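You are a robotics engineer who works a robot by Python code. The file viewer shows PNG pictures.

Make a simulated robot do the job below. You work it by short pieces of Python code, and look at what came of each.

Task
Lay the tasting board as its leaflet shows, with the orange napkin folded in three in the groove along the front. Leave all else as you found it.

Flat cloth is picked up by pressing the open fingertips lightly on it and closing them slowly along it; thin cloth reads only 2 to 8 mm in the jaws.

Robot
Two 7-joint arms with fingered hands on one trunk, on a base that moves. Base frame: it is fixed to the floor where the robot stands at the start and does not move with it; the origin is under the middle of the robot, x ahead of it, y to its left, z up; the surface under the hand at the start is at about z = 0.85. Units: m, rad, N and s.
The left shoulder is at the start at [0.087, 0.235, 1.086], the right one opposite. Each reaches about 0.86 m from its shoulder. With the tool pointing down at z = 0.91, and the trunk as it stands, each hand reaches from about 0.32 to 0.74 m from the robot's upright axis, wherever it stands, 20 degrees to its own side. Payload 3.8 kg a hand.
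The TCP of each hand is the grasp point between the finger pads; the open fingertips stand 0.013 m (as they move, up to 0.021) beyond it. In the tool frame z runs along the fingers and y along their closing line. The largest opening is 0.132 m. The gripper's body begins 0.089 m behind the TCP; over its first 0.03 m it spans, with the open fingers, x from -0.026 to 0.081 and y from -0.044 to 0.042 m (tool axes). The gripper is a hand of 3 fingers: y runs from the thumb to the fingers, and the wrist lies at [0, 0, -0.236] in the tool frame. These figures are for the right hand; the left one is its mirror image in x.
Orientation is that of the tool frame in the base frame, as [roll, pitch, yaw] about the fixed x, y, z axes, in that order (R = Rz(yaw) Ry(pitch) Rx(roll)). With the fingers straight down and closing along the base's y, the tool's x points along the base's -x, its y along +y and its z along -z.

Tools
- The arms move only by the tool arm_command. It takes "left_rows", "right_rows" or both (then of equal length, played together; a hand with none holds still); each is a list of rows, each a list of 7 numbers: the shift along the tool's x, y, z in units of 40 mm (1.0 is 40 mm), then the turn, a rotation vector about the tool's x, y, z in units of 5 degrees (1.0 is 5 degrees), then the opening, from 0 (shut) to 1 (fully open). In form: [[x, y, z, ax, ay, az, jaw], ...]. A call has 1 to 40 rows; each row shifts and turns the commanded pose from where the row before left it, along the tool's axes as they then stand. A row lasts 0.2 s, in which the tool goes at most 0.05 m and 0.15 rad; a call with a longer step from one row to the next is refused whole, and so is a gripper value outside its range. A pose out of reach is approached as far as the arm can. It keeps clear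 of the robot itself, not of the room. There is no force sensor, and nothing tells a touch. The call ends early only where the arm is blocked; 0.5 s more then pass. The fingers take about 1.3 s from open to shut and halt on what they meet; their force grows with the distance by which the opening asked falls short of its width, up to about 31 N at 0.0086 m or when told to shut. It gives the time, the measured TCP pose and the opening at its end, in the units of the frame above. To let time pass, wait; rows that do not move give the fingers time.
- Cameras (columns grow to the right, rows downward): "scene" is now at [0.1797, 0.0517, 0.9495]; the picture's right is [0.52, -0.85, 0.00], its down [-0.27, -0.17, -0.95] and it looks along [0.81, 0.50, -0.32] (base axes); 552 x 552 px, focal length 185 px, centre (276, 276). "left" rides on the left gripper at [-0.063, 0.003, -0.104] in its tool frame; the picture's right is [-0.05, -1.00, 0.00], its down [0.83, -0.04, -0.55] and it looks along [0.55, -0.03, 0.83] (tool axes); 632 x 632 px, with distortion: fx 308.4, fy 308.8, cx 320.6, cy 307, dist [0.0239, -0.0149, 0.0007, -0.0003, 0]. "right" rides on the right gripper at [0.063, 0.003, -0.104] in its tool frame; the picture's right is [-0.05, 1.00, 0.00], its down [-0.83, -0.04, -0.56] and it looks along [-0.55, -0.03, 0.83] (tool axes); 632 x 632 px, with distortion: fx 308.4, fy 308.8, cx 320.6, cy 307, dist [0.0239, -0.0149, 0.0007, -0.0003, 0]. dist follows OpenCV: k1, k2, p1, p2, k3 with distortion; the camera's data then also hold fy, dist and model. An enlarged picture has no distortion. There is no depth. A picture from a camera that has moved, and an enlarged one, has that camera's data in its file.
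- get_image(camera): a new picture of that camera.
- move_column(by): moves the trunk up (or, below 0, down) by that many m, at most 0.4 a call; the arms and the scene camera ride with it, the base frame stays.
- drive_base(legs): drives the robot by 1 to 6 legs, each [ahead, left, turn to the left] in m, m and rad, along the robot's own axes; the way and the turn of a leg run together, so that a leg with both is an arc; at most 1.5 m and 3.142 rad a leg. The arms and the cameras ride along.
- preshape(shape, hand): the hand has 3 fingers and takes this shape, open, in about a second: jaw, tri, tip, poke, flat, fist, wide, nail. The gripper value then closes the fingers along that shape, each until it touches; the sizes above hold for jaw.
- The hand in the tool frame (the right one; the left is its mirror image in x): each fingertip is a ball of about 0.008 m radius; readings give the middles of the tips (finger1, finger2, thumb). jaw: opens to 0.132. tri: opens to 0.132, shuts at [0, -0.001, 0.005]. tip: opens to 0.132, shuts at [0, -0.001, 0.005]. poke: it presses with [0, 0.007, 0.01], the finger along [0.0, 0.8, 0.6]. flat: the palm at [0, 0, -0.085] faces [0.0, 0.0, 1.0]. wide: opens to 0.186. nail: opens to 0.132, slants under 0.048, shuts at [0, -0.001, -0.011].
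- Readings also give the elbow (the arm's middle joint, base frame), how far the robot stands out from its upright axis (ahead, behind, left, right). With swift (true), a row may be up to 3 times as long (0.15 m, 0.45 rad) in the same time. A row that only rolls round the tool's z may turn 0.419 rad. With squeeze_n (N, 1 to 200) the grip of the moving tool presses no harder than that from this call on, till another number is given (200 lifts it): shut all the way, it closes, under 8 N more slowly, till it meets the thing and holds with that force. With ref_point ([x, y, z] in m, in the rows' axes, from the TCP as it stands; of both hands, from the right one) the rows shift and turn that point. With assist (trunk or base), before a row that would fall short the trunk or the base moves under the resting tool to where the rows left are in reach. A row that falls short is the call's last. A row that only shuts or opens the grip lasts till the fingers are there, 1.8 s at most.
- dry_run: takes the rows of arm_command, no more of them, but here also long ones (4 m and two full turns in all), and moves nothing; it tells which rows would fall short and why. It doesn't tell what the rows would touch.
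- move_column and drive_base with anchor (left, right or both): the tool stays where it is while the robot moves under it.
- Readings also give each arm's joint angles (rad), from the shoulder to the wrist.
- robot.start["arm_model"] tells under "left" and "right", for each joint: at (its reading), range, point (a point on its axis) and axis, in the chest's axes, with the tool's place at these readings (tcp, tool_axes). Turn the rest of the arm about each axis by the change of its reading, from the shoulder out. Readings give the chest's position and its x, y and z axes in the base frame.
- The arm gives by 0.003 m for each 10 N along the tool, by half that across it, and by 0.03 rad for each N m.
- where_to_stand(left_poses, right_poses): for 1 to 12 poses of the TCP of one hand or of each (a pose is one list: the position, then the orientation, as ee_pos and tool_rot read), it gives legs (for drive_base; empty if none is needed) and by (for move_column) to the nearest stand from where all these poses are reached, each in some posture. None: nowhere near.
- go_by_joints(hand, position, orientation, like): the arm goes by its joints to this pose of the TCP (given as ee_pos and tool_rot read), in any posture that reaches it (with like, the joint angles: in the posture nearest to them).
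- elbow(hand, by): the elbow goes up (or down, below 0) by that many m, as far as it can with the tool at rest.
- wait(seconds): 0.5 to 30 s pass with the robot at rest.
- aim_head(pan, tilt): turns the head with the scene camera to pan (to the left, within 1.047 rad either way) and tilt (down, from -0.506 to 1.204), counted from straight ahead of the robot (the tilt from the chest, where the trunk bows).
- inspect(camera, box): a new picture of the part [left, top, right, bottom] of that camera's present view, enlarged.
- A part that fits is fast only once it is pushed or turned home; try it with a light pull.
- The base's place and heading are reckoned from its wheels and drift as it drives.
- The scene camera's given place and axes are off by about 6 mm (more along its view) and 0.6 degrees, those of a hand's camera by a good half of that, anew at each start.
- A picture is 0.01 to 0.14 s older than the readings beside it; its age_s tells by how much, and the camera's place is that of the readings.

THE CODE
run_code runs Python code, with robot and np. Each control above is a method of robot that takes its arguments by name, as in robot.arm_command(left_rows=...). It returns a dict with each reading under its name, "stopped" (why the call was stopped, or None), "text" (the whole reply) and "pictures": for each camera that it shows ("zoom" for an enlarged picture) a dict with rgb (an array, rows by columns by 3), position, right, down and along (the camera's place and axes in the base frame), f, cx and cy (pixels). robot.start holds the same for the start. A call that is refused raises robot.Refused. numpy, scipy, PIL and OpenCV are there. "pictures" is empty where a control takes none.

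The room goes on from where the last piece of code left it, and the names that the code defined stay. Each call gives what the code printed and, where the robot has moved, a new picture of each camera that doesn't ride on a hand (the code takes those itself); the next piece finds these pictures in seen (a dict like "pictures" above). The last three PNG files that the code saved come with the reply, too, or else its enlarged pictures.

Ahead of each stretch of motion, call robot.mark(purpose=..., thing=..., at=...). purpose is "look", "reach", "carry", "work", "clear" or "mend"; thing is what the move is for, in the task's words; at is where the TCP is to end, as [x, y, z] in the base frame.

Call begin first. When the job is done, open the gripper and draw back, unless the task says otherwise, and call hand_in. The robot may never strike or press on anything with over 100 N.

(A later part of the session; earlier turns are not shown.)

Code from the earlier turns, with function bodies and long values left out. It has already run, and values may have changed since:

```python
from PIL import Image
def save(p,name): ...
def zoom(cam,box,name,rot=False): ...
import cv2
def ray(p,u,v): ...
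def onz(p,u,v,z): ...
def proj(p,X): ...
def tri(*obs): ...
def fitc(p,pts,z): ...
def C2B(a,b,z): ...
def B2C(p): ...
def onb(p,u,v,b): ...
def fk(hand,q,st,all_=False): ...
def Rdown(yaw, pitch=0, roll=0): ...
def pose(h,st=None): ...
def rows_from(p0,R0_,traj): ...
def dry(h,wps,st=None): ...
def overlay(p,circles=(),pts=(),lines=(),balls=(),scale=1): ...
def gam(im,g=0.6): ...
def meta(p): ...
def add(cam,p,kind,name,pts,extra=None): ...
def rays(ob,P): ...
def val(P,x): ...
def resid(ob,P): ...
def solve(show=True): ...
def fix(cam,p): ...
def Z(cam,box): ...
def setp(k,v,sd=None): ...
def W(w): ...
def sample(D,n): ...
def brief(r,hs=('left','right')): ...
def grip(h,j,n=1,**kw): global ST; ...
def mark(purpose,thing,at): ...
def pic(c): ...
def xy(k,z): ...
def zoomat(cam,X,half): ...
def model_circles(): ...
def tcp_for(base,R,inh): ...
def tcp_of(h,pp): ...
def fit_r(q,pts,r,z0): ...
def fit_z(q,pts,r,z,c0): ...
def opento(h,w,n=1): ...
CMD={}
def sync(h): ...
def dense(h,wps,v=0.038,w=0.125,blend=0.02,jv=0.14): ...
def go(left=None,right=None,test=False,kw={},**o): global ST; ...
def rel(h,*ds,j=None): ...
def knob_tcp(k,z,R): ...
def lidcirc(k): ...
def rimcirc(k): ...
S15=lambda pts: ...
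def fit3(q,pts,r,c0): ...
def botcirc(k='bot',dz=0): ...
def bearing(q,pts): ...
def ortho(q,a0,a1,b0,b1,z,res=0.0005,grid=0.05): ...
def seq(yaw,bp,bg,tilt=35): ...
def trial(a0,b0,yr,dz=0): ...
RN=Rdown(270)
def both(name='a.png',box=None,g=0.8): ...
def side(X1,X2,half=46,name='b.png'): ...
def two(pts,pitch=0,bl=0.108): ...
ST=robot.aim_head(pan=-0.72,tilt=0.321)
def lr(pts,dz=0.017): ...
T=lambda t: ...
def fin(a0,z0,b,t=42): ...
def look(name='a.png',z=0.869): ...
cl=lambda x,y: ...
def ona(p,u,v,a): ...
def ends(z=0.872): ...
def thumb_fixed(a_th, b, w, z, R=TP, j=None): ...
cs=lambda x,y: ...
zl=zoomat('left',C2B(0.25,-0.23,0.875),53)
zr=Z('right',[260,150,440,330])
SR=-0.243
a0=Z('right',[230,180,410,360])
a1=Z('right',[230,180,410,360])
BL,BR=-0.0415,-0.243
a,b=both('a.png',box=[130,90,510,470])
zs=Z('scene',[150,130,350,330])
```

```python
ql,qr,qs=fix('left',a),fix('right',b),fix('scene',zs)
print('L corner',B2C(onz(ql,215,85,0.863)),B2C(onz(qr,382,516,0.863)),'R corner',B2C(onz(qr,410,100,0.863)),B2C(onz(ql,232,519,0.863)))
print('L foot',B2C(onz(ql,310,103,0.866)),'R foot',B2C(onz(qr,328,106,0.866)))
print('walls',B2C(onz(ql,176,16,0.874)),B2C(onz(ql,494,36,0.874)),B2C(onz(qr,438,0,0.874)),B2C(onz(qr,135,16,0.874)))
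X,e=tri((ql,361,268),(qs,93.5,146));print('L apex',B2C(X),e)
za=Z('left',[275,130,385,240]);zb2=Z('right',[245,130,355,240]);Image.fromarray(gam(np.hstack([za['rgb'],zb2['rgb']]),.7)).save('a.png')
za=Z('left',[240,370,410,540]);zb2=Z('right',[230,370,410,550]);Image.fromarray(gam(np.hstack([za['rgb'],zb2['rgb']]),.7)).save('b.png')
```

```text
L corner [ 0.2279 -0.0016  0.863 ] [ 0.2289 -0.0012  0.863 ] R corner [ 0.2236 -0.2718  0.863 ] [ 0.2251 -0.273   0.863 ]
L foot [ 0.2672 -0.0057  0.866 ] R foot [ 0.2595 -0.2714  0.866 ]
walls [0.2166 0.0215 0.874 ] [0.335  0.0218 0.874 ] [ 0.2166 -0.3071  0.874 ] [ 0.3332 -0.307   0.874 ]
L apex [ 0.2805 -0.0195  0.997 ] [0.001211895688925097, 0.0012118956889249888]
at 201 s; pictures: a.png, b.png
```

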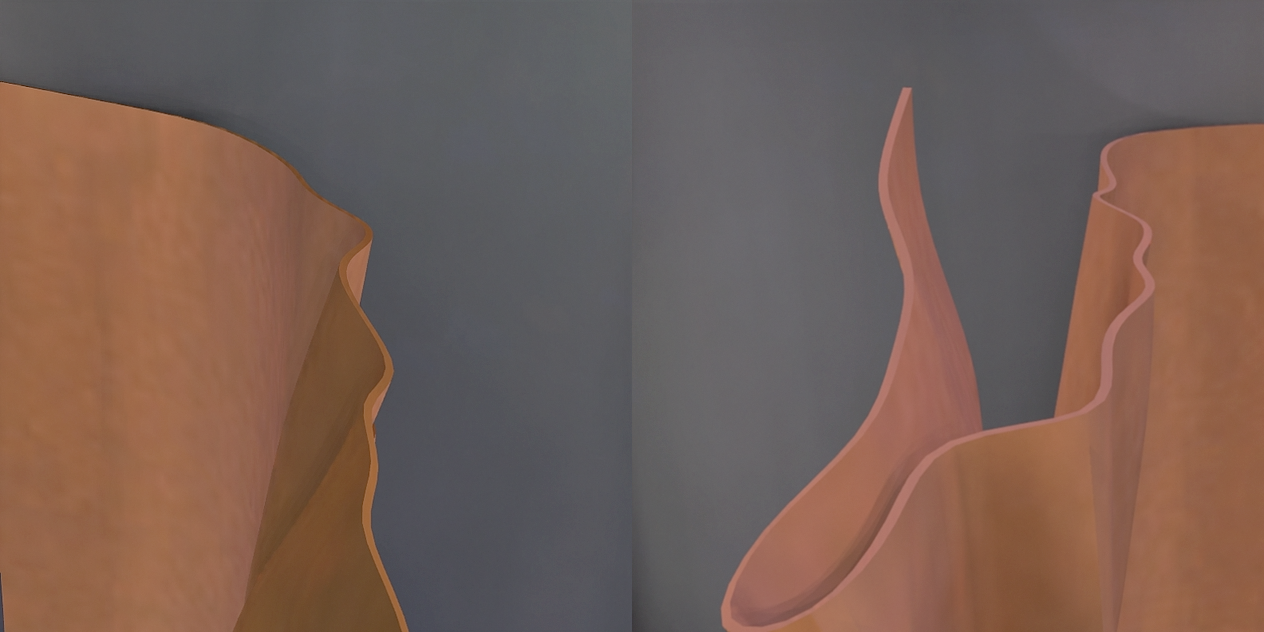

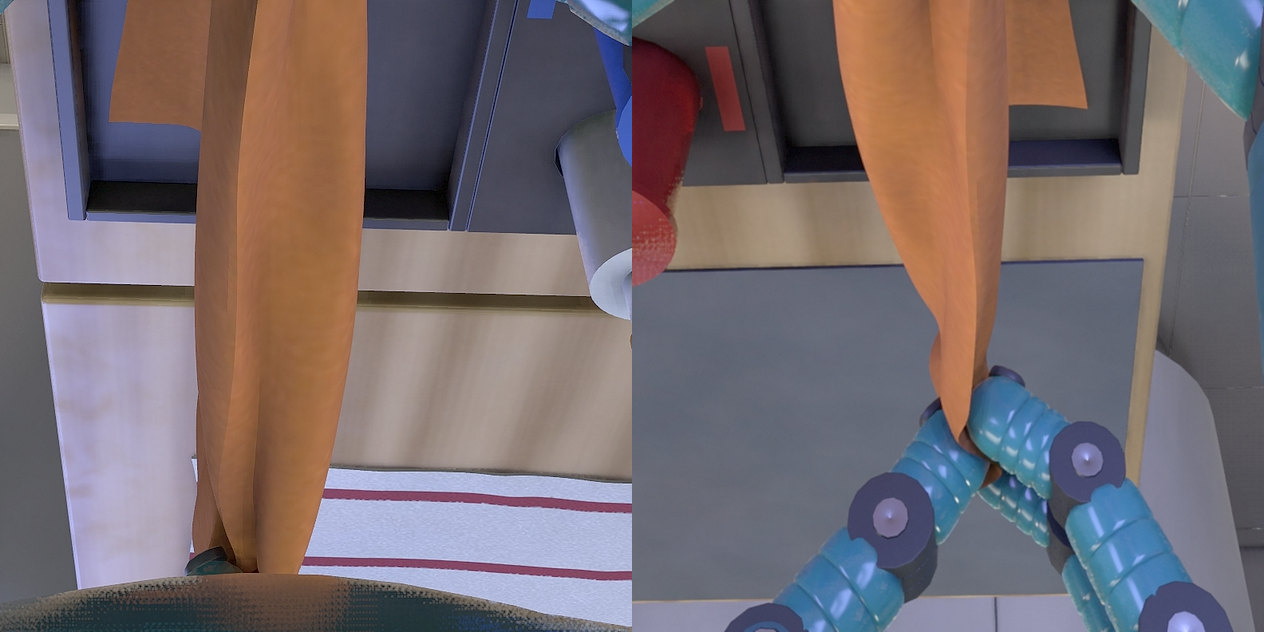

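```python
import inspect
print({h:(B2C(CMD[h][0]) if isinstance(CMD[h],(list,tuple)) else CMD[h]) for h in CMD})
print(ST.keys())
Z('scene',[120,120,380,340])
```

```text
{'right': array([ 0.27 , -0.243,  1.012]), 'left': array([ 0.27  , -0.0415,  0.995 ])}
dict_keys(['stopped', 'text', 'time', 'left_ee_pos', 'left_tool_rot', 'left_gripper_width', 'left_shape', 'left_fingertips', 'left_joint angles', 'left_elbow', 'right_ee_pos', 'right_tool_rot', 'right_gripper_width', 'right_shape', 'right_fingertips', 'right_joint angles', 'right_elbow', "left joints allow a turn about the tool's z of", "right joints allow a turn about the tool's z of", 'trunk travel left (down, up)', 'robot x, y, heading', 'stands out', 'chest position', 'chest axes', 'head pan, tilt', 'pictures'])
at 201 s; pictures: 452_zoom.png
```

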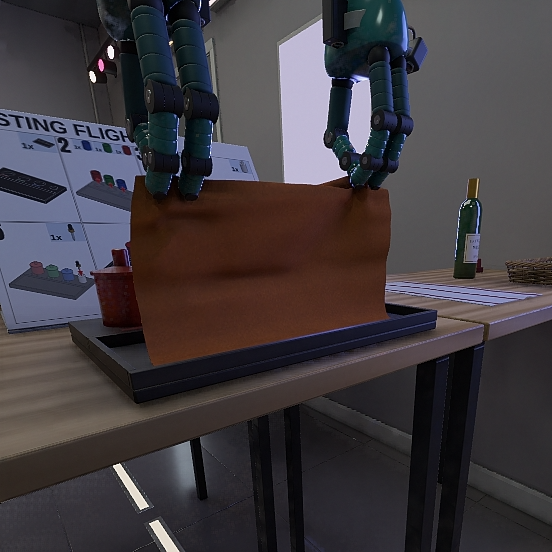

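```python
a,b=both('a.png')
both('b.png',[150,120,490,460])
```

```text
tcp [ 0.2683 -0.0404  0.9938] [ 0.2692 -0.2415  1.0127]
tcp [ 0.2683 -0.0404  0.9938] [ 0.2692 -0.2415  1.0127]
at 201 s; pictures: a.png, b.png
```

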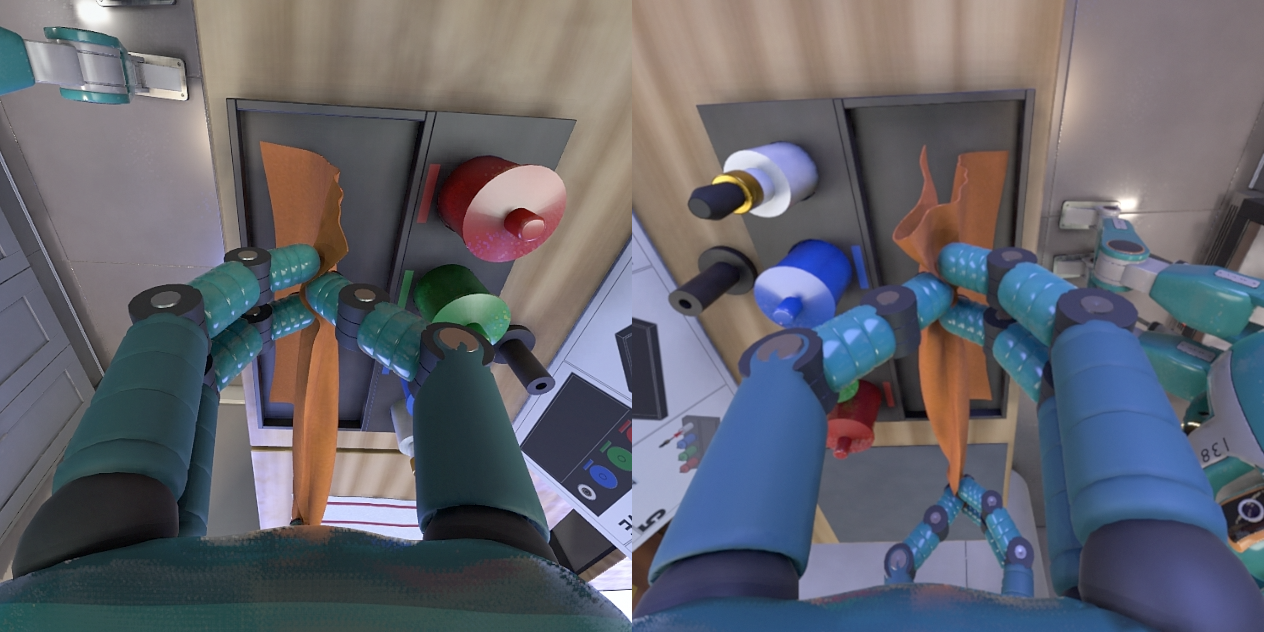

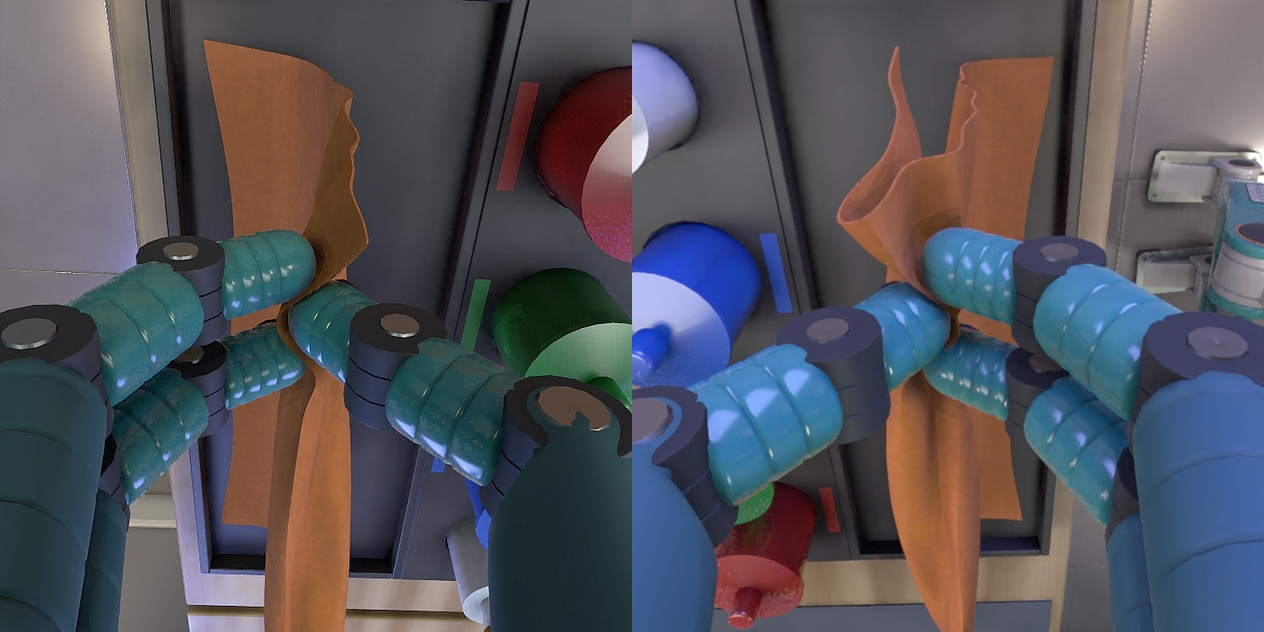

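```python
mark('work','orange napkin',C2B(0.306,BL,0.976))
go(left=[(C2B(0.285,BL,0.982),RN),(C2B(0.306,BL,0.976),RN)],right=[(C2B(0.285,BR,0.996),RN),(C2B(0.306,BR,0.975),RN)],v=0.006,blend=0.003)
a,b=both('b.png',[150,120,490,460])
Image.fromarray(gam(Z('scene',[140,160,340,320])['rgb'],0.8)).save('c.png')
```

```text
left B [0.3081 0.0268 0.976 ] C [ 0.3066 -0.0405  0.976 ] rpy [179.9  -0.2 -90.1] w 0.0041 q [ 2.41 -0.02 -1.4   0.44 -1.28  1.7   0.99] elb [0.119 0.19  1.163]
right B [ 0.3497 -0.1696  0.9748] C [ 0.3047 -0.2413  0.9748] rpy [180.    0.1 -89.7] w 0.0013 q [ 1.89  1.56 -1.15  1.58  1.78 -1.74 -2.64] elb [ 0.035 -0.356  1.156]
t 203.5 stopped None chest [-0.2035, 0.1059, 1.0775]
 off left [0.0004 0.0011 0.    ]
 off right [-0.0016  0.0014 -0.0002]
tcp [ 0.3044 -0.0387  0.975 ] [ 0.305  -0.2408  0.9741]
at 204 s; pictures: scene, b.png, c.png
```

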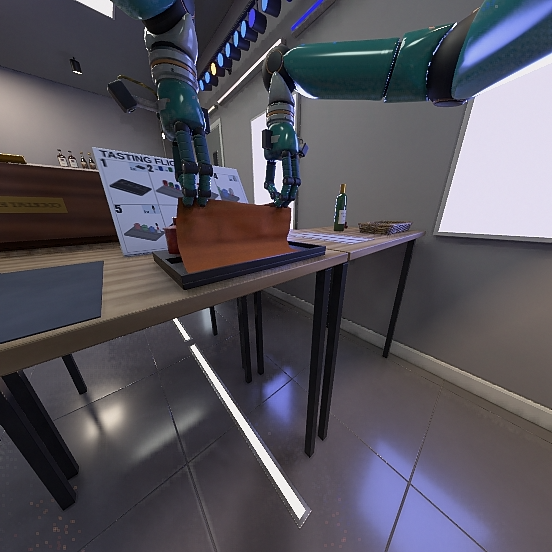

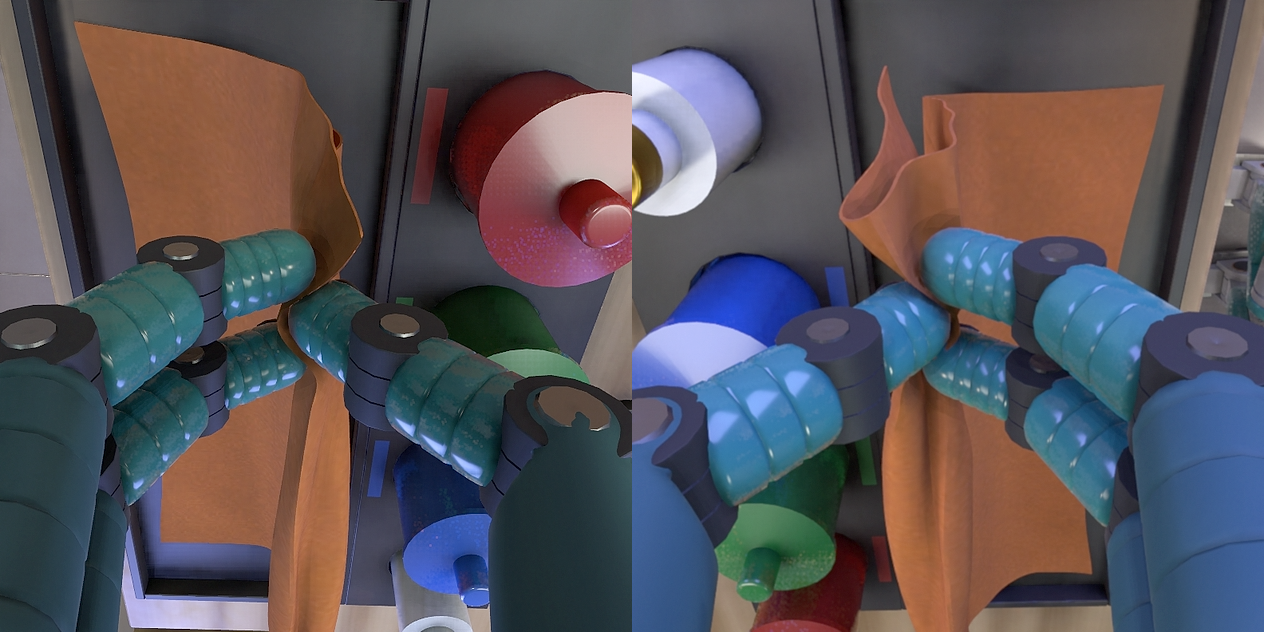

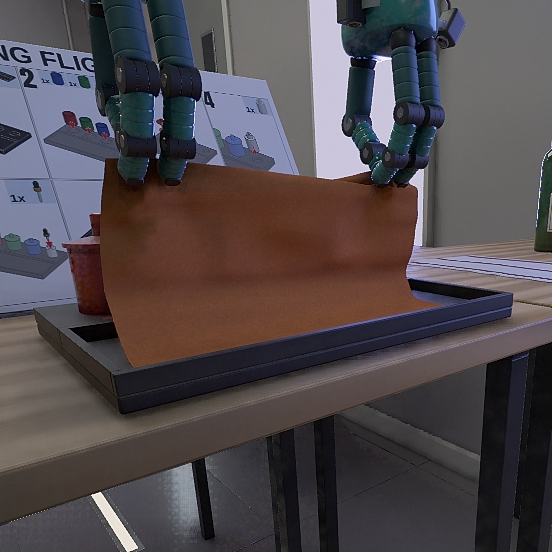

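```python
p=Z('left',[280,140,380,260]);q=Z('right',[245,140,345,260])
Image.fromarray(gam(np.hstack([p['rgb'],q['rgb']]),0.7)).save('a.png')
look('b.png',0.864)
print(p['rgb'].shape)
for nm,c in (('left',p),('right',q)):
    print(nm,B2C(fix(nm,c)['position']))
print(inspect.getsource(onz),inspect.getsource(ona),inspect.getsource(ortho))
```

```text
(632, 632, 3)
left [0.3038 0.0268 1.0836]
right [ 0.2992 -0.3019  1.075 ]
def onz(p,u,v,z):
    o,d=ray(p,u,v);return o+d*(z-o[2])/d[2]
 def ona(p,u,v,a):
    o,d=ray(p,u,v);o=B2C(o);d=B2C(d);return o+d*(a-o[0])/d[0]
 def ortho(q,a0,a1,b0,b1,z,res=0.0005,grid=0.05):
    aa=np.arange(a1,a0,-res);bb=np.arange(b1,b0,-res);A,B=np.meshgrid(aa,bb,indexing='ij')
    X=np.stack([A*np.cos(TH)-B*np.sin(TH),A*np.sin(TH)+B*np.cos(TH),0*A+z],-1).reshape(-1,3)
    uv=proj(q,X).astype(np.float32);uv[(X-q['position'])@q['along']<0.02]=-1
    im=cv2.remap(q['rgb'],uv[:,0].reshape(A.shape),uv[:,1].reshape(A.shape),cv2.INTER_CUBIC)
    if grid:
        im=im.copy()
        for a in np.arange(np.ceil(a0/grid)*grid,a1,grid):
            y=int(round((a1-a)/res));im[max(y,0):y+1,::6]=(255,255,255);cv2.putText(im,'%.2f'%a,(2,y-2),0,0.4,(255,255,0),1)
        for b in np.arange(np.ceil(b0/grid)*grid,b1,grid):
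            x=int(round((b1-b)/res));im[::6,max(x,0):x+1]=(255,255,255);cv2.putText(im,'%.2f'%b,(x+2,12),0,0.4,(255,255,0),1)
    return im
at 204 s; pictures: a.png, b.png
```

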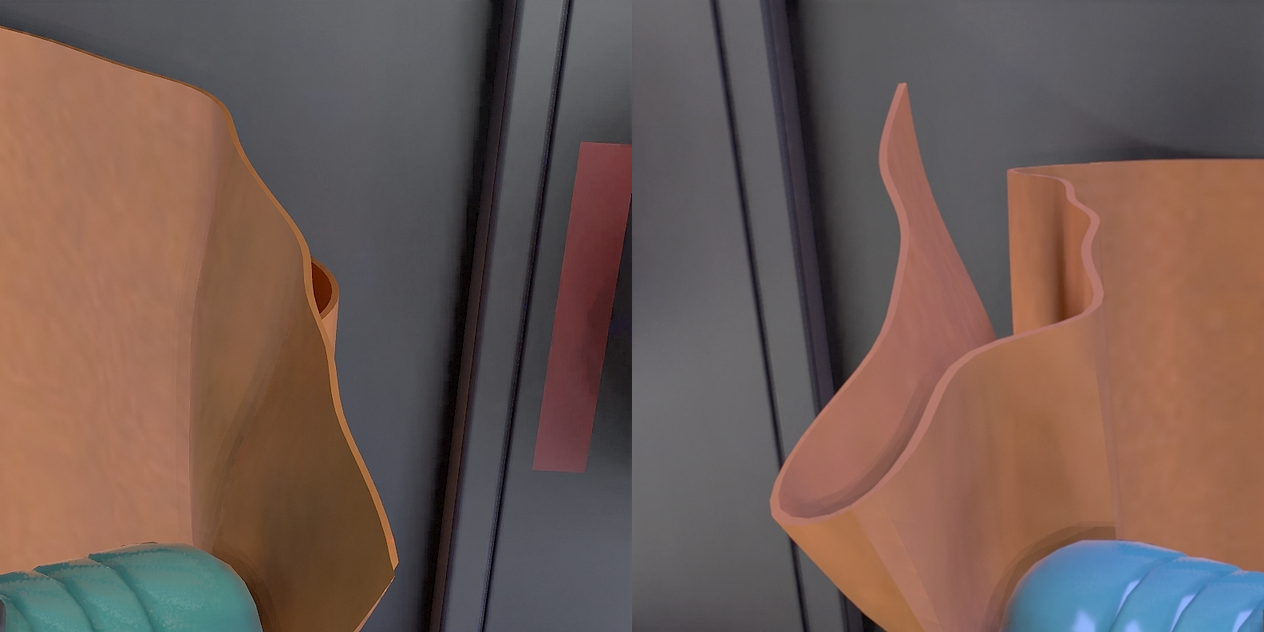

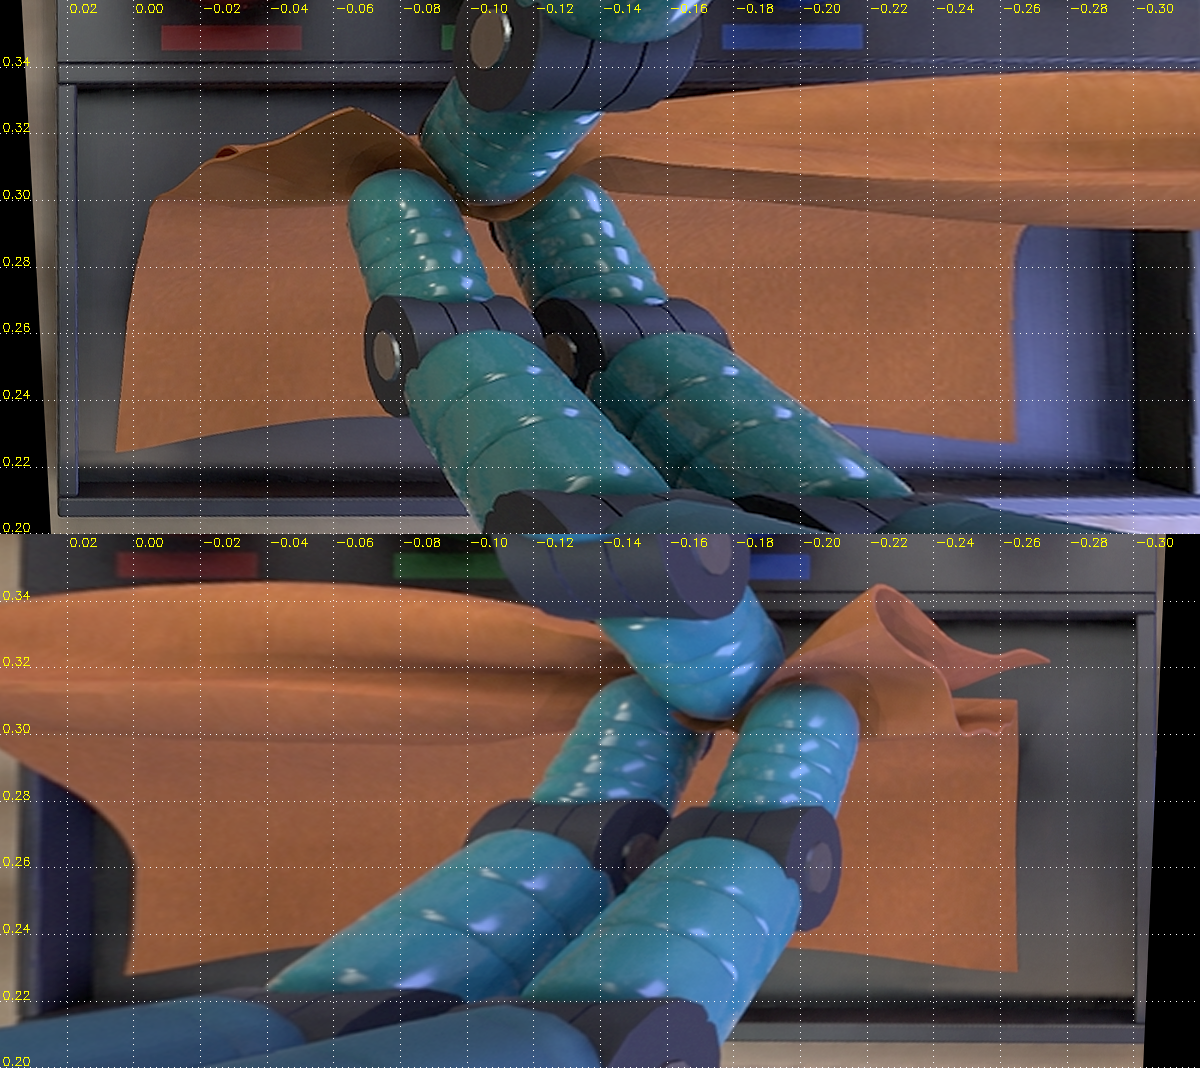

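```python
L=[(C2B(0.326,BL,0.969),RN)];Rr=[(C2B(0.319,BR,0.960),RN)]
go(left=L,right=Rr,v=0.006,blend=0.002,test=True)
mark('work','orange napkin',L[-1][0])
go(left=L,right=Rr,v=0.006,blend=0.002)
a,b=both('a.png',[130,100,490,460])
look('b.png',0.864)
Image.fromarray(gam(Z('scene',[140,160,340,320])['rgb'],0.8)).save('c.png')
```

```text
6 rows left hand would fall short: row 4 (row 4: the arm is stretched; short by 0.007 m and 0.0 rad; no clear posture reaches the last pose from here; it does with the base 0.1 m ahead and 0.0 to the left; it does with the tool turned by [-0.14, -0.227, 0.0] rad about the base axes; with assist the robot looks for a place from which the rows are in reach)
left fingertips at the last pose, as now bent (base frame): [[0.318, 0.041, 0.964], [0.323, 0.018, 0.965], [0.332, 0.032, 0.967]]
right fingertips at the last pose, as now bent (base frame): [[0.36, -0.181, 0.957], [0.356, -0.157, 0.957], [0.368, -0.167, 0.959]]
left B [0.3165 0.0318 0.9703] C [ 0.3159 -0.0375  0.9703] rpy [-180.    -0.3  -90.1] w 0.0041 q [ 2.42 -0.12 -1.41  0.2  -1.28  1.72  0.85] elb [0.105 0.165 1.152]
right B [ 0.3607 -0.1674  0.9605] C [ 0.3159 -0.2415  0.9605] rpy [180.    0.2 -89.7] w 0.0013 q [ 1.87  1.53 -1.16  1.54  1.76 -1.72 -2.66] elb [ 0.044 -0.356  1.145]
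t 205.3 stopped None chest [-0.2036, 0.1068, 1.0762]
 off left [-0.0108  0.0018  0.0013]
 off right [-0.0033  0.0008  0.0005]
time: 205.3
left_ee_pos: [0.3165, 0.0318, 0.9703]
left_tool_rot: [3.142, -0.006, -1.354]
left_gripper_width: 0.0041
left_shape: jaw
left_fingertips: [[-0.0122, 0.0073, 0.0042], [0.0119, 0.0062, 0.0025], [-0.0001, -0.0052, 0.0004]]
left_joint angles: [2.424, -0.124, -1.414, 0.204, -1.285, 1.724, 0.852]
left_elbow: [0.0668, 0.1836, 1.1519]
left hand out of reach, approached as far as the arm can: row 5 (row 5: the arm is stretched; short by 0.007 m and 0.0 rad)
right_ee_pos: [0.3607, -0.1674, 0.9605]
right_tool_rot: [3.141, 0.003, -1.347]
right_gripper_width: 0.0013
right_shape: jaw
right_fingertips: [[0.0123, 0.0062, 0.0042], [-0.0126, 0.0055, 0.0039], [0.0002, -0.006, 0.0026]]
right_joint angles: [1.871, 1.529, -1.161, 1.545, 1.763, -1.721, -2.66]
right_elbow: [0.1203, -0.3377, 1.1448]
left joints allow a turn about the tool's z of: [3.84, -2.094]
right joints allow a turn about the tool's z of: [5.585, -0.349]
trunk travel left (down, up): [-0.377, 0.105]
robot x, y, heading: [-0.2436, 0.1006, 0.218]
stands out: [0.587, 0.28, 0.317, 0.57]
chest position: [-0.2036, 0.1068, 1.0762]
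chest axes: [[0.8724, 0.1956, -0.4478], [-0.2187, 0.9758, 0.0002], [0.437, 0.0978, 0.8941]]
head pan, tilt: [-0.721, 0.321]
left cmd [0.3171 0.0315 0.9697] [-179.9506   -0.1688  -89.9951]
right cmd [ 0.3625 -0.168   0.9612] [-179.9268   -0.0483  -90.0157]
tcp [ 0.3145 -0.0378  0.9683] [ 0.317  -0.2416  0.9601]
at 206 s; pictures: scene, a.png, b.png, c.png
```

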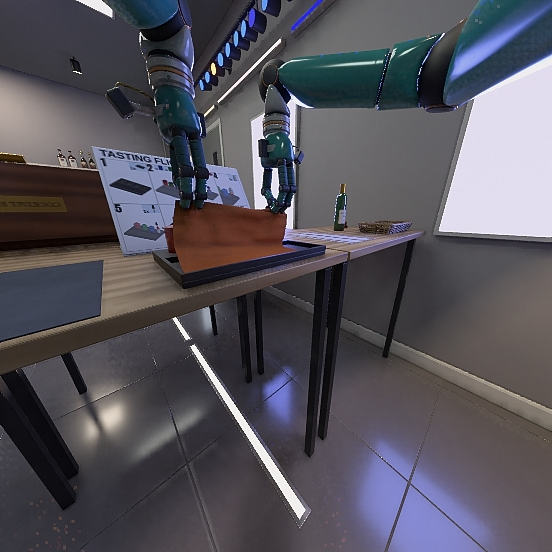

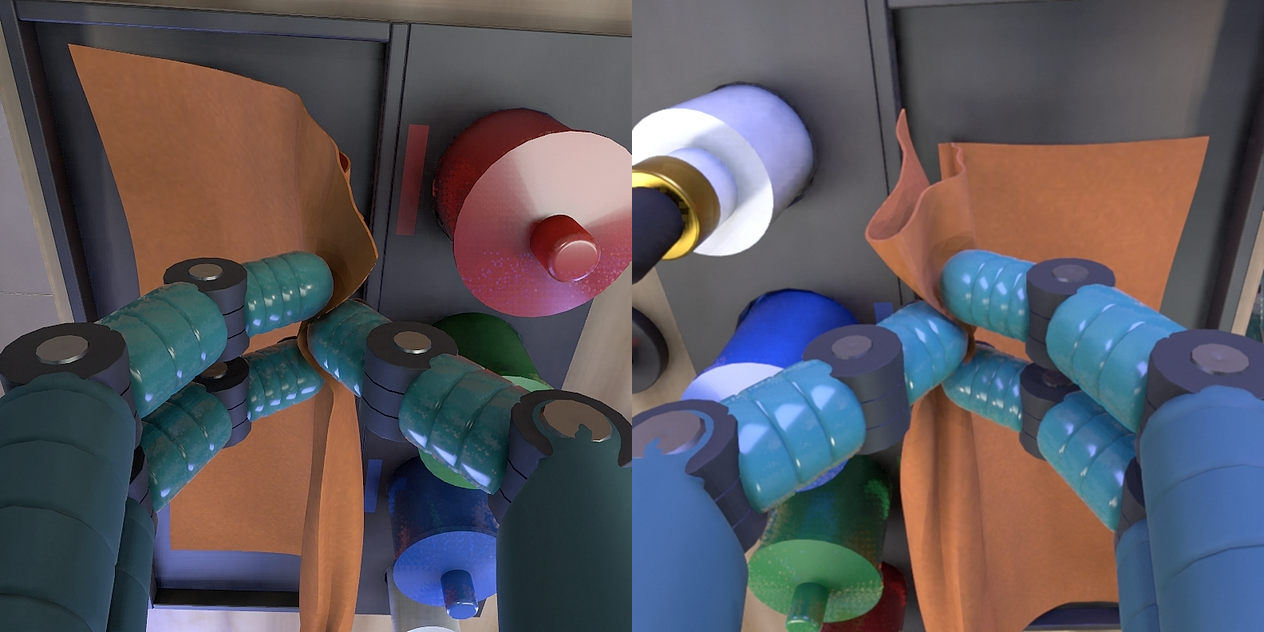

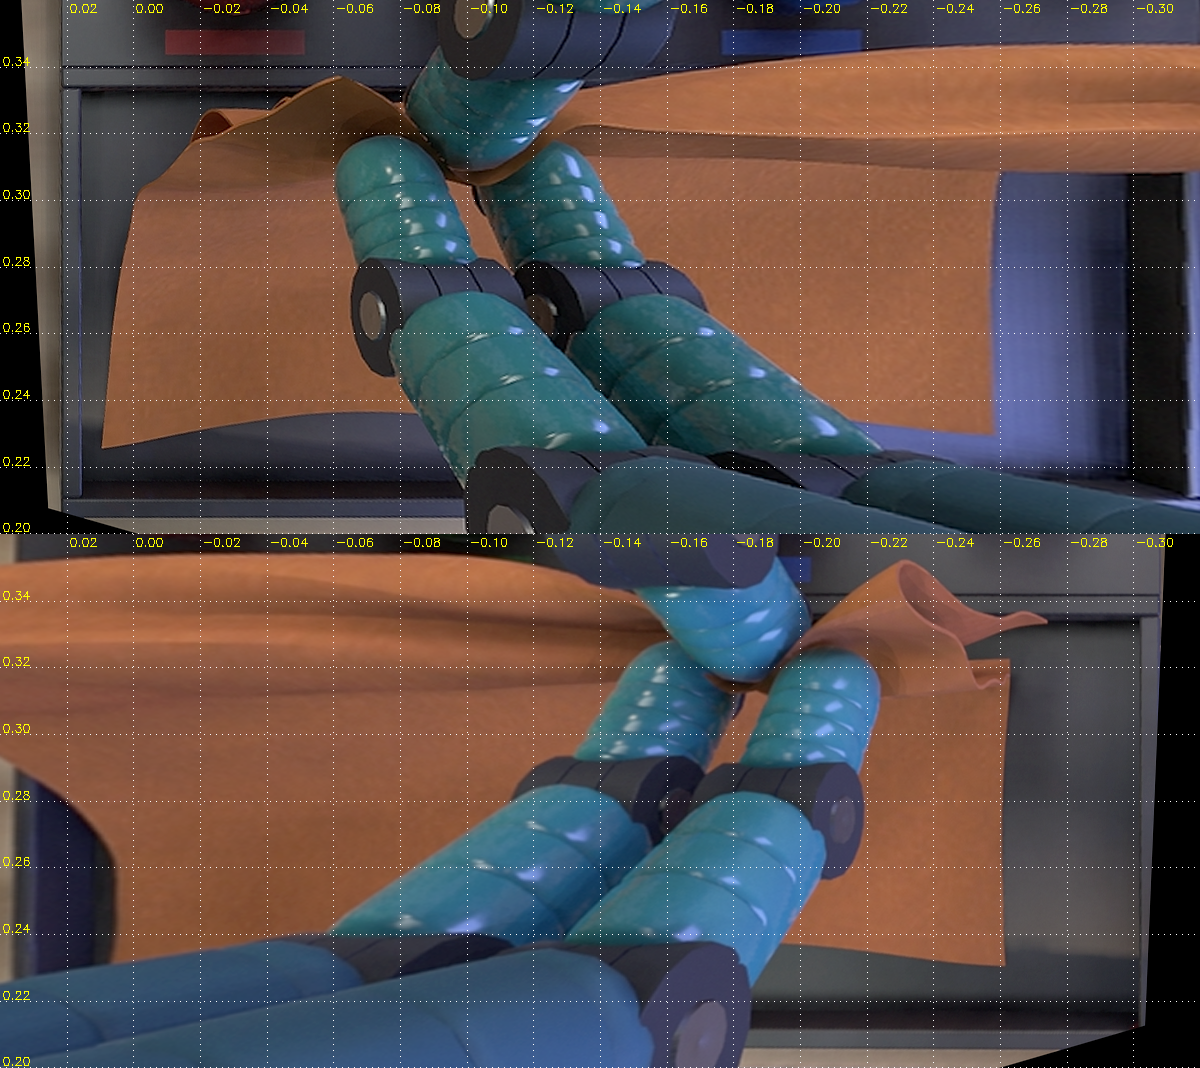

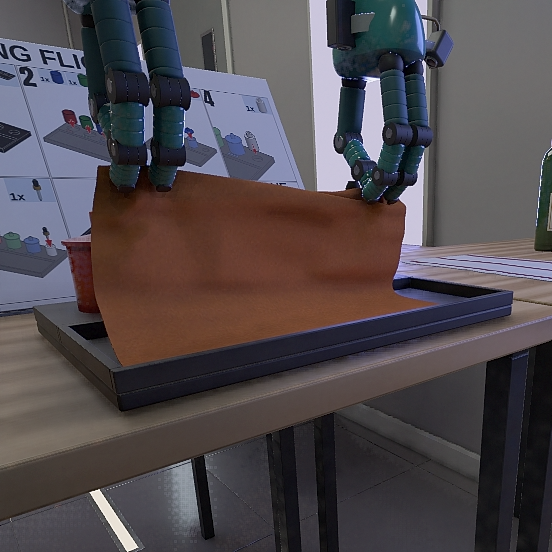

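```python
p=Z('left',[275,135,380,240]);q=Z('scene',[160,215,230,285])
A=cv2.resize(q['rgb'],(632,632),interpolation=cv2.INTER_CUBIC)
Image.fromarray(gam(np.hstack([p['rgb'],A]),0.65)).save('a.png')
r=Z('right',[250,330,390,470]);r2=Z('left',[250,350,390,490])
Image.fromarray(gam(np.hstack([r2['rgb'],r['rgb']]),0.65)).save('b.png')
print(B2C(fix('left',p)['position']),B2C(fix('scene',q)['position']),q['rgb'].shape)
```

```text
[0.3138 0.0279 1.0767] [-0.0487  0.0816  0.952 ] (552, 552, 3)
at 206 s; pictures: a.png, b.png
```

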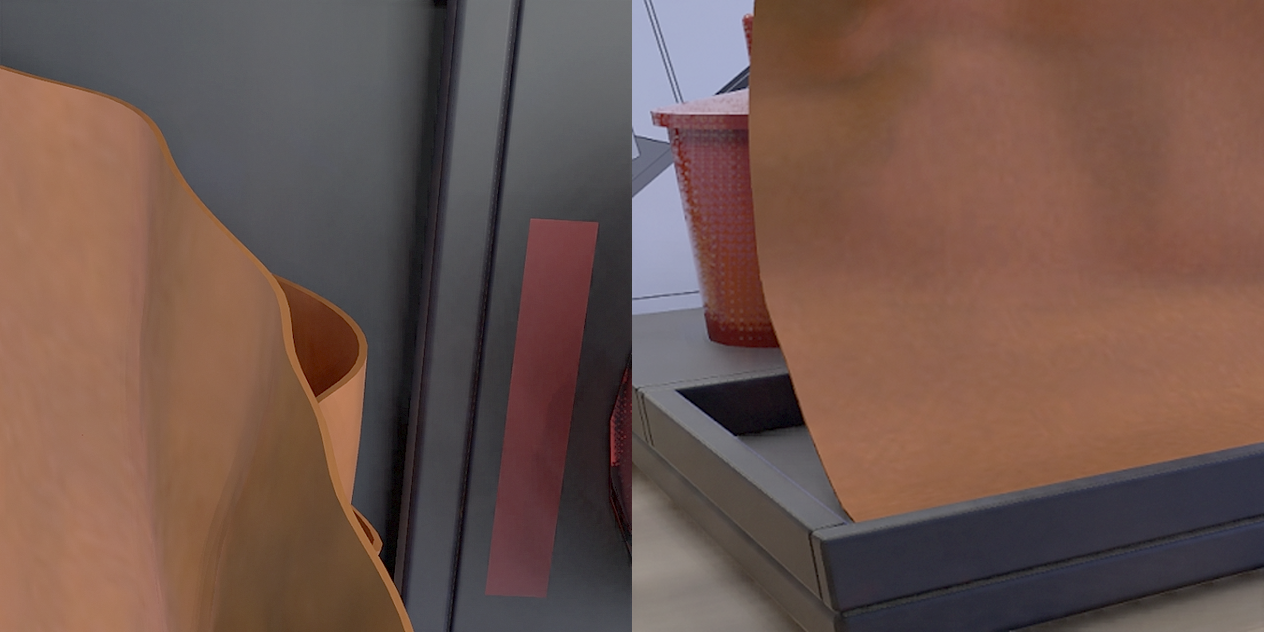

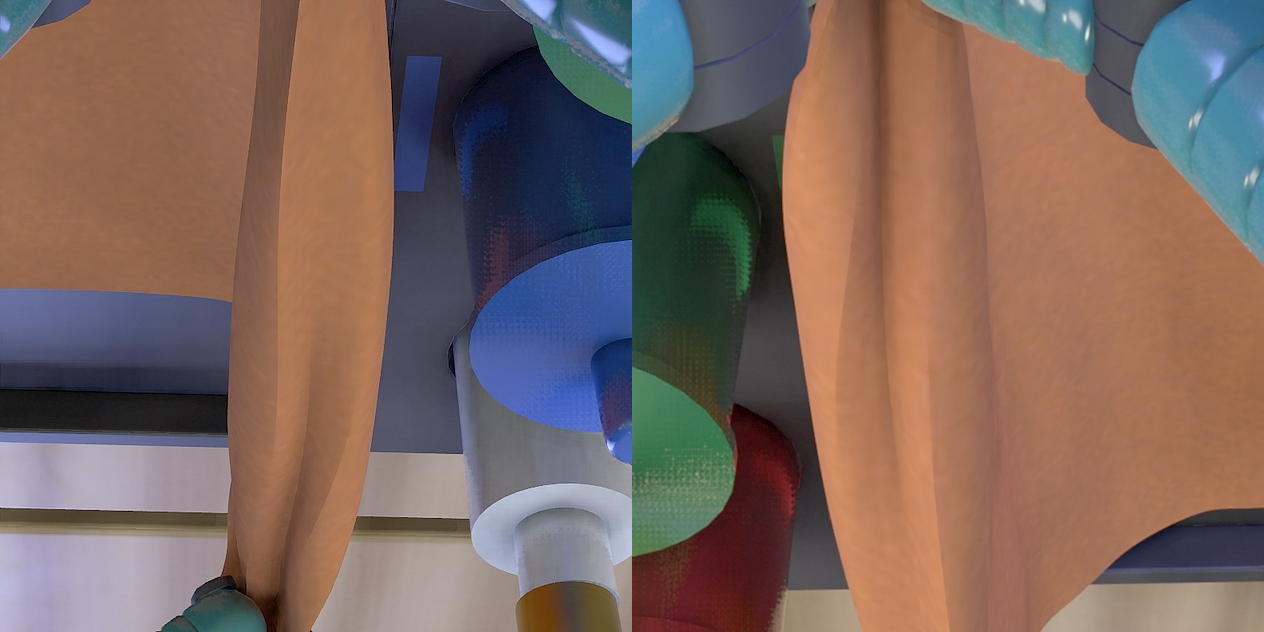

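```python
pl=fix('left',Z('left',[150,110,370,330]));ps=fix('scene',Z('scene',[150,200,260,310]))
Image.fromarray(gam(np.hstack([pl['rgb'],np.pad(ps['rgb'],((0,80),(0,0),(0,0)))]),0.7)).save('a.png')
def omask(im):
    f=im.astype(float);return (f[...,0]>1.35*f[...,2])&(f[...,1]>0.38*f[...,0])&(f[...,0]>35)&(f[...,1]<0.72*f[...,0])
ms=omask(cv2.GaussianBlur(ps['rgb'],(0,0),1.5));ml=omask(cv2.GaussianBlur(pl['rgb'],(0,0),1))
Image.fromarray(np.hstack([ml,np.pad(ms,((0,80),(0,0)))]).astype(np.uint8)*255).save('b.png')
```

```text
at 206 s; pictures: a.png, b.png
```

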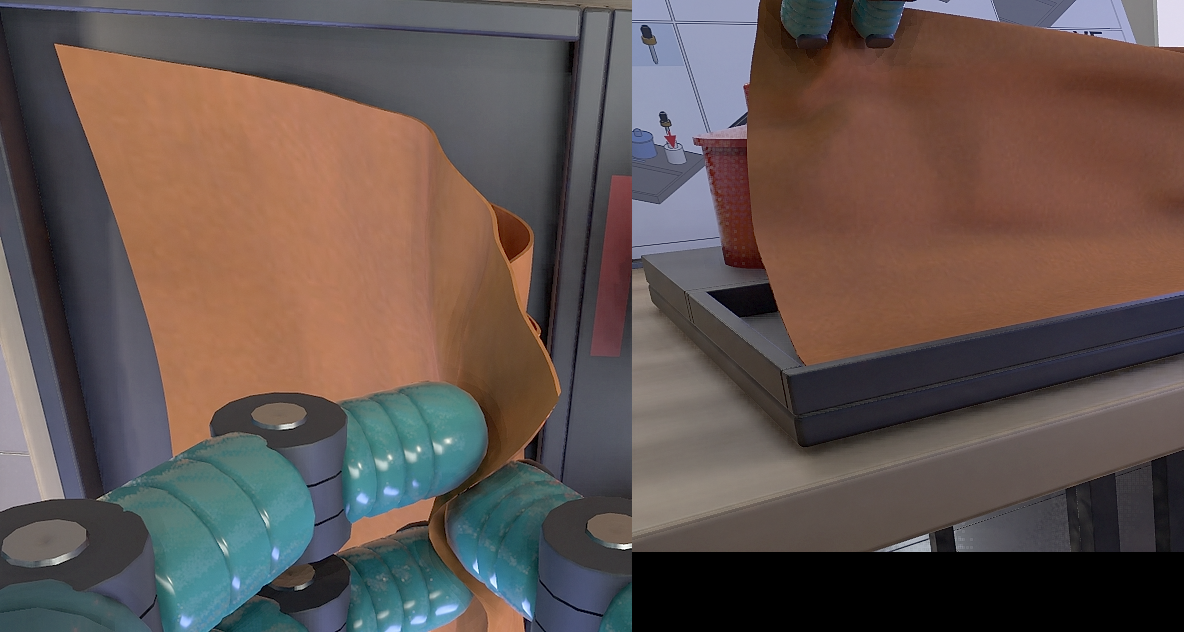

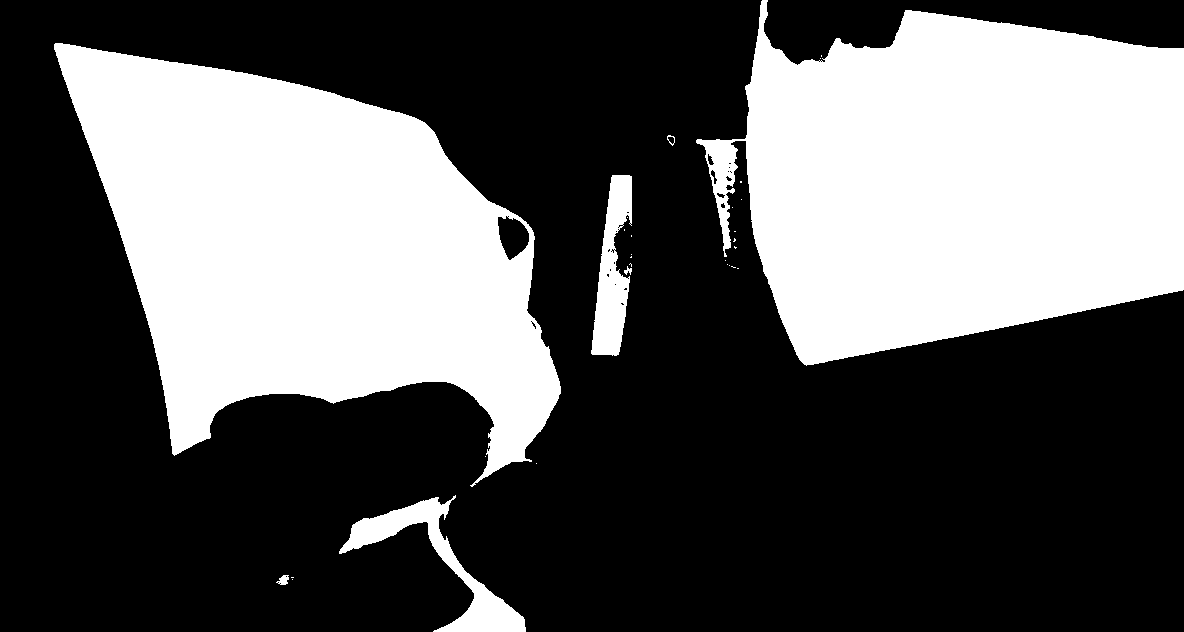

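```python
ps=fix('scene',Z('scene',[150,185,260,295]))
Image.fromarray(gam(ps['rgb'],0.7)).save('a.png')
ms=omask(cv2.GaussianBlur(ps['rgb'],(0,0),1.5))
sil={}
for v in range(40,440):
    if ms[v,175:178].all() or v<140:
        u=175 if v>=140 else 128
        while u>100 and ms[v,u]: u-=1
        sil[v]=u
vs=np.array(sorted(sil));us=np.array([sil[v] for v in vs])
print(list(zip(vs[::25],us[::25])))
P=[]
for (u,v) in [(55,43),(150,60),(240,73),(320,90),(380,110),(425,122),(445,155),(490,200),(500,240),(515,285),(535,335),(560,392)]:
    zs=np.arange(0.86,1.0,0.0005);X=np.array([onz(pl,u,v,z) for z in zs]);uv=proj(ps,X)
    e=uv[:,0]-np.interp(uv[:,1],vs,us);i=np.argmin(abs(e));P.append(B2C(X[i]));print((u,v),B2C(X[i]),round(e[i],1),uv[i])
P=np.array(P);P[0]=B2C(onz(pl,55,43,0.864));print(np.cumsum(np.linalg.norm(np.diff(P,axis=0),axis=1)))
```

```text
[(np.int64(40), np.int64(128)), (np.int64(65), np.int64(128)), (np.int64(90), np.int64(128)), (np.int64(115), np.int64(124)), (np.int64(143), np.int64(174)), (np.int64(168), np.int64(113)), (np.int64(193), np.int64(114)), (np.int64(218), np.int64(113)), (np.int64(243), np.int64(114)), (np.int64(268), np.int64(117)), (np.int64(293), np.int64(119)), (np.int64(318), np.int64(122)), (np.int64(343), np.int64(130)), (np.int64(368), np.int64(139)), (np.int64(393), np.int64(148)), (np.int64(418), np.int64(158))]
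(55, 43) [0.253  0.0152 0.9295] -0.3 [112.6594 222.9537]
(150, 60) [0.2643 0.0132 0.9235] 0.2 [114.1845 240.9464]
(240, 73) [0.2757 0.0114 0.9155] 0.1 [116.0947 264.0966]
(320, 90) [0.2875 0.0092 0.911 ] -0.1 [116.859 274.167]
(380, 110) [0.2974 0.0069 0.912 ] -0.2 [116.1911 267.3583]
(425, 122) [0.3048 0.0052 0.91  ] 0.1 [117.1166 270.7759]
(445, 155) [0.3088 0.0028 0.9255] 0.2 [113.156 222.44 ]
(490, 200) [ 0.316  -0.0013  0.936 ] 0.1 [115.1012 188.7872]
(500, 240) [ 0.3176 -0.0044  0.9465] 0.1 [118.1014 156.265 ]
(515, 285) [ 0.3197 -0.0078  0.956 ] 0.2 [122.2327 126.7908]
(535, 335) [ 0.3223 -0.0116  0.9645] -0.3 [127.6769 100.6059]
(560, 392) [ 0.325  -0.0144  0.976 ] 0.4 [128.4334  65.1377]
[0.0708 0.0849 0.0978 0.108  0.1158 0.132  0.1454 0.1564 0.1668 0.1764 0.1886]
at 206 s; pictures: a.png
```

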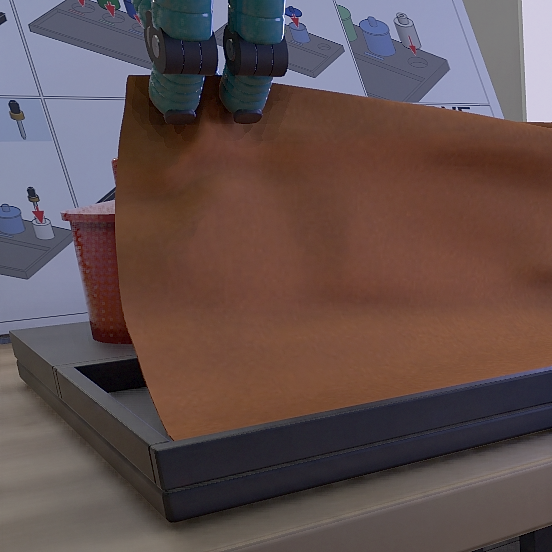

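```python
BL,BR=-0.032,-0.2345
L=[(C2B(0.325,-0.037,0.963),T(8)),(C2B(0.312,-0.035,0.950),T(11)),(C2B(0.293,-0.033,0.936),T(17))]
Rr=[(C2B(0.320,-0.240,0.954),T(8)),(C2B(0.309,-0.238,0.944),T(11)),(C2B(0.291,-0.2355,0.931),T(17))]
go(left=L,right=Rr,v=0.006,blend=0.002,w=0.045,test=True)
```

```text
12 rows every row is in reach
left fingertips at the last pose, as now bent (base frame): [[0.286, 0.042, 0.93], [0.291, 0.018, 0.931], [0.299, 0.032, 0.937]]
right fingertips at the last pose, as now bent (base frame): [[0.333, -0.18, 0.926], [0.329, -0.156, 0.926], [0.34, -0.166, 0.931]]
at 206 s; pictures: scene
```

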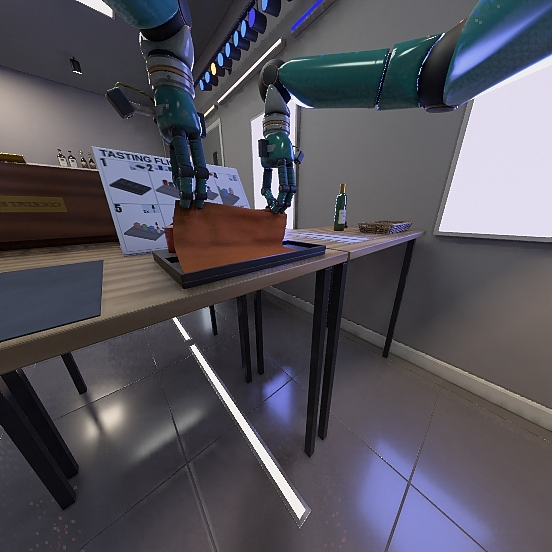

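```python
mark('work','orange napkin',L[-1][0])
go(left=L,right=Rr,v=0.006,blend=0.002,w=0.045)
a,b=both('a.png',[130,100,490,460])
look('b.png',0.866)
Image.fromarray(gam(Z('scene',[140,160,340,320])['rgb'],0.8)).save('c.png')
```

```text
left B [0.2947 0.0306 0.9358] C [ 0.2943 -0.0339  0.9358] rpy [-163.2    0.2  -90.1] w 0.0041 q [ 2.4   0.21 -1.52  1.16 -1.47  1.42  1.45] elb [0.155 0.254 1.182]
right B [ 0.3344 -0.1673  0.9309] C [ 0.2903 -0.2357  0.9309] rpy [-162.8    0.   -90. ] w 0.0013 q [ 1.71  1.8  -1.14  1.99  1.64 -1.3  -2.48] elb [-0.035 -0.385  1.16 ]
t 208.9 stopped None chest [-0.2032, 0.1069, 1.0771]
 off left [ 0.0015 -0.0006 -0.0002]
 off right [-0.0007 -0.0004 -0.0001]
tcp [ 0.2934 -0.0329  0.935 ] [ 0.2893 -0.2348  0.9299]
at 209 s; pictures: scene, a.png, b.png, c.png
```

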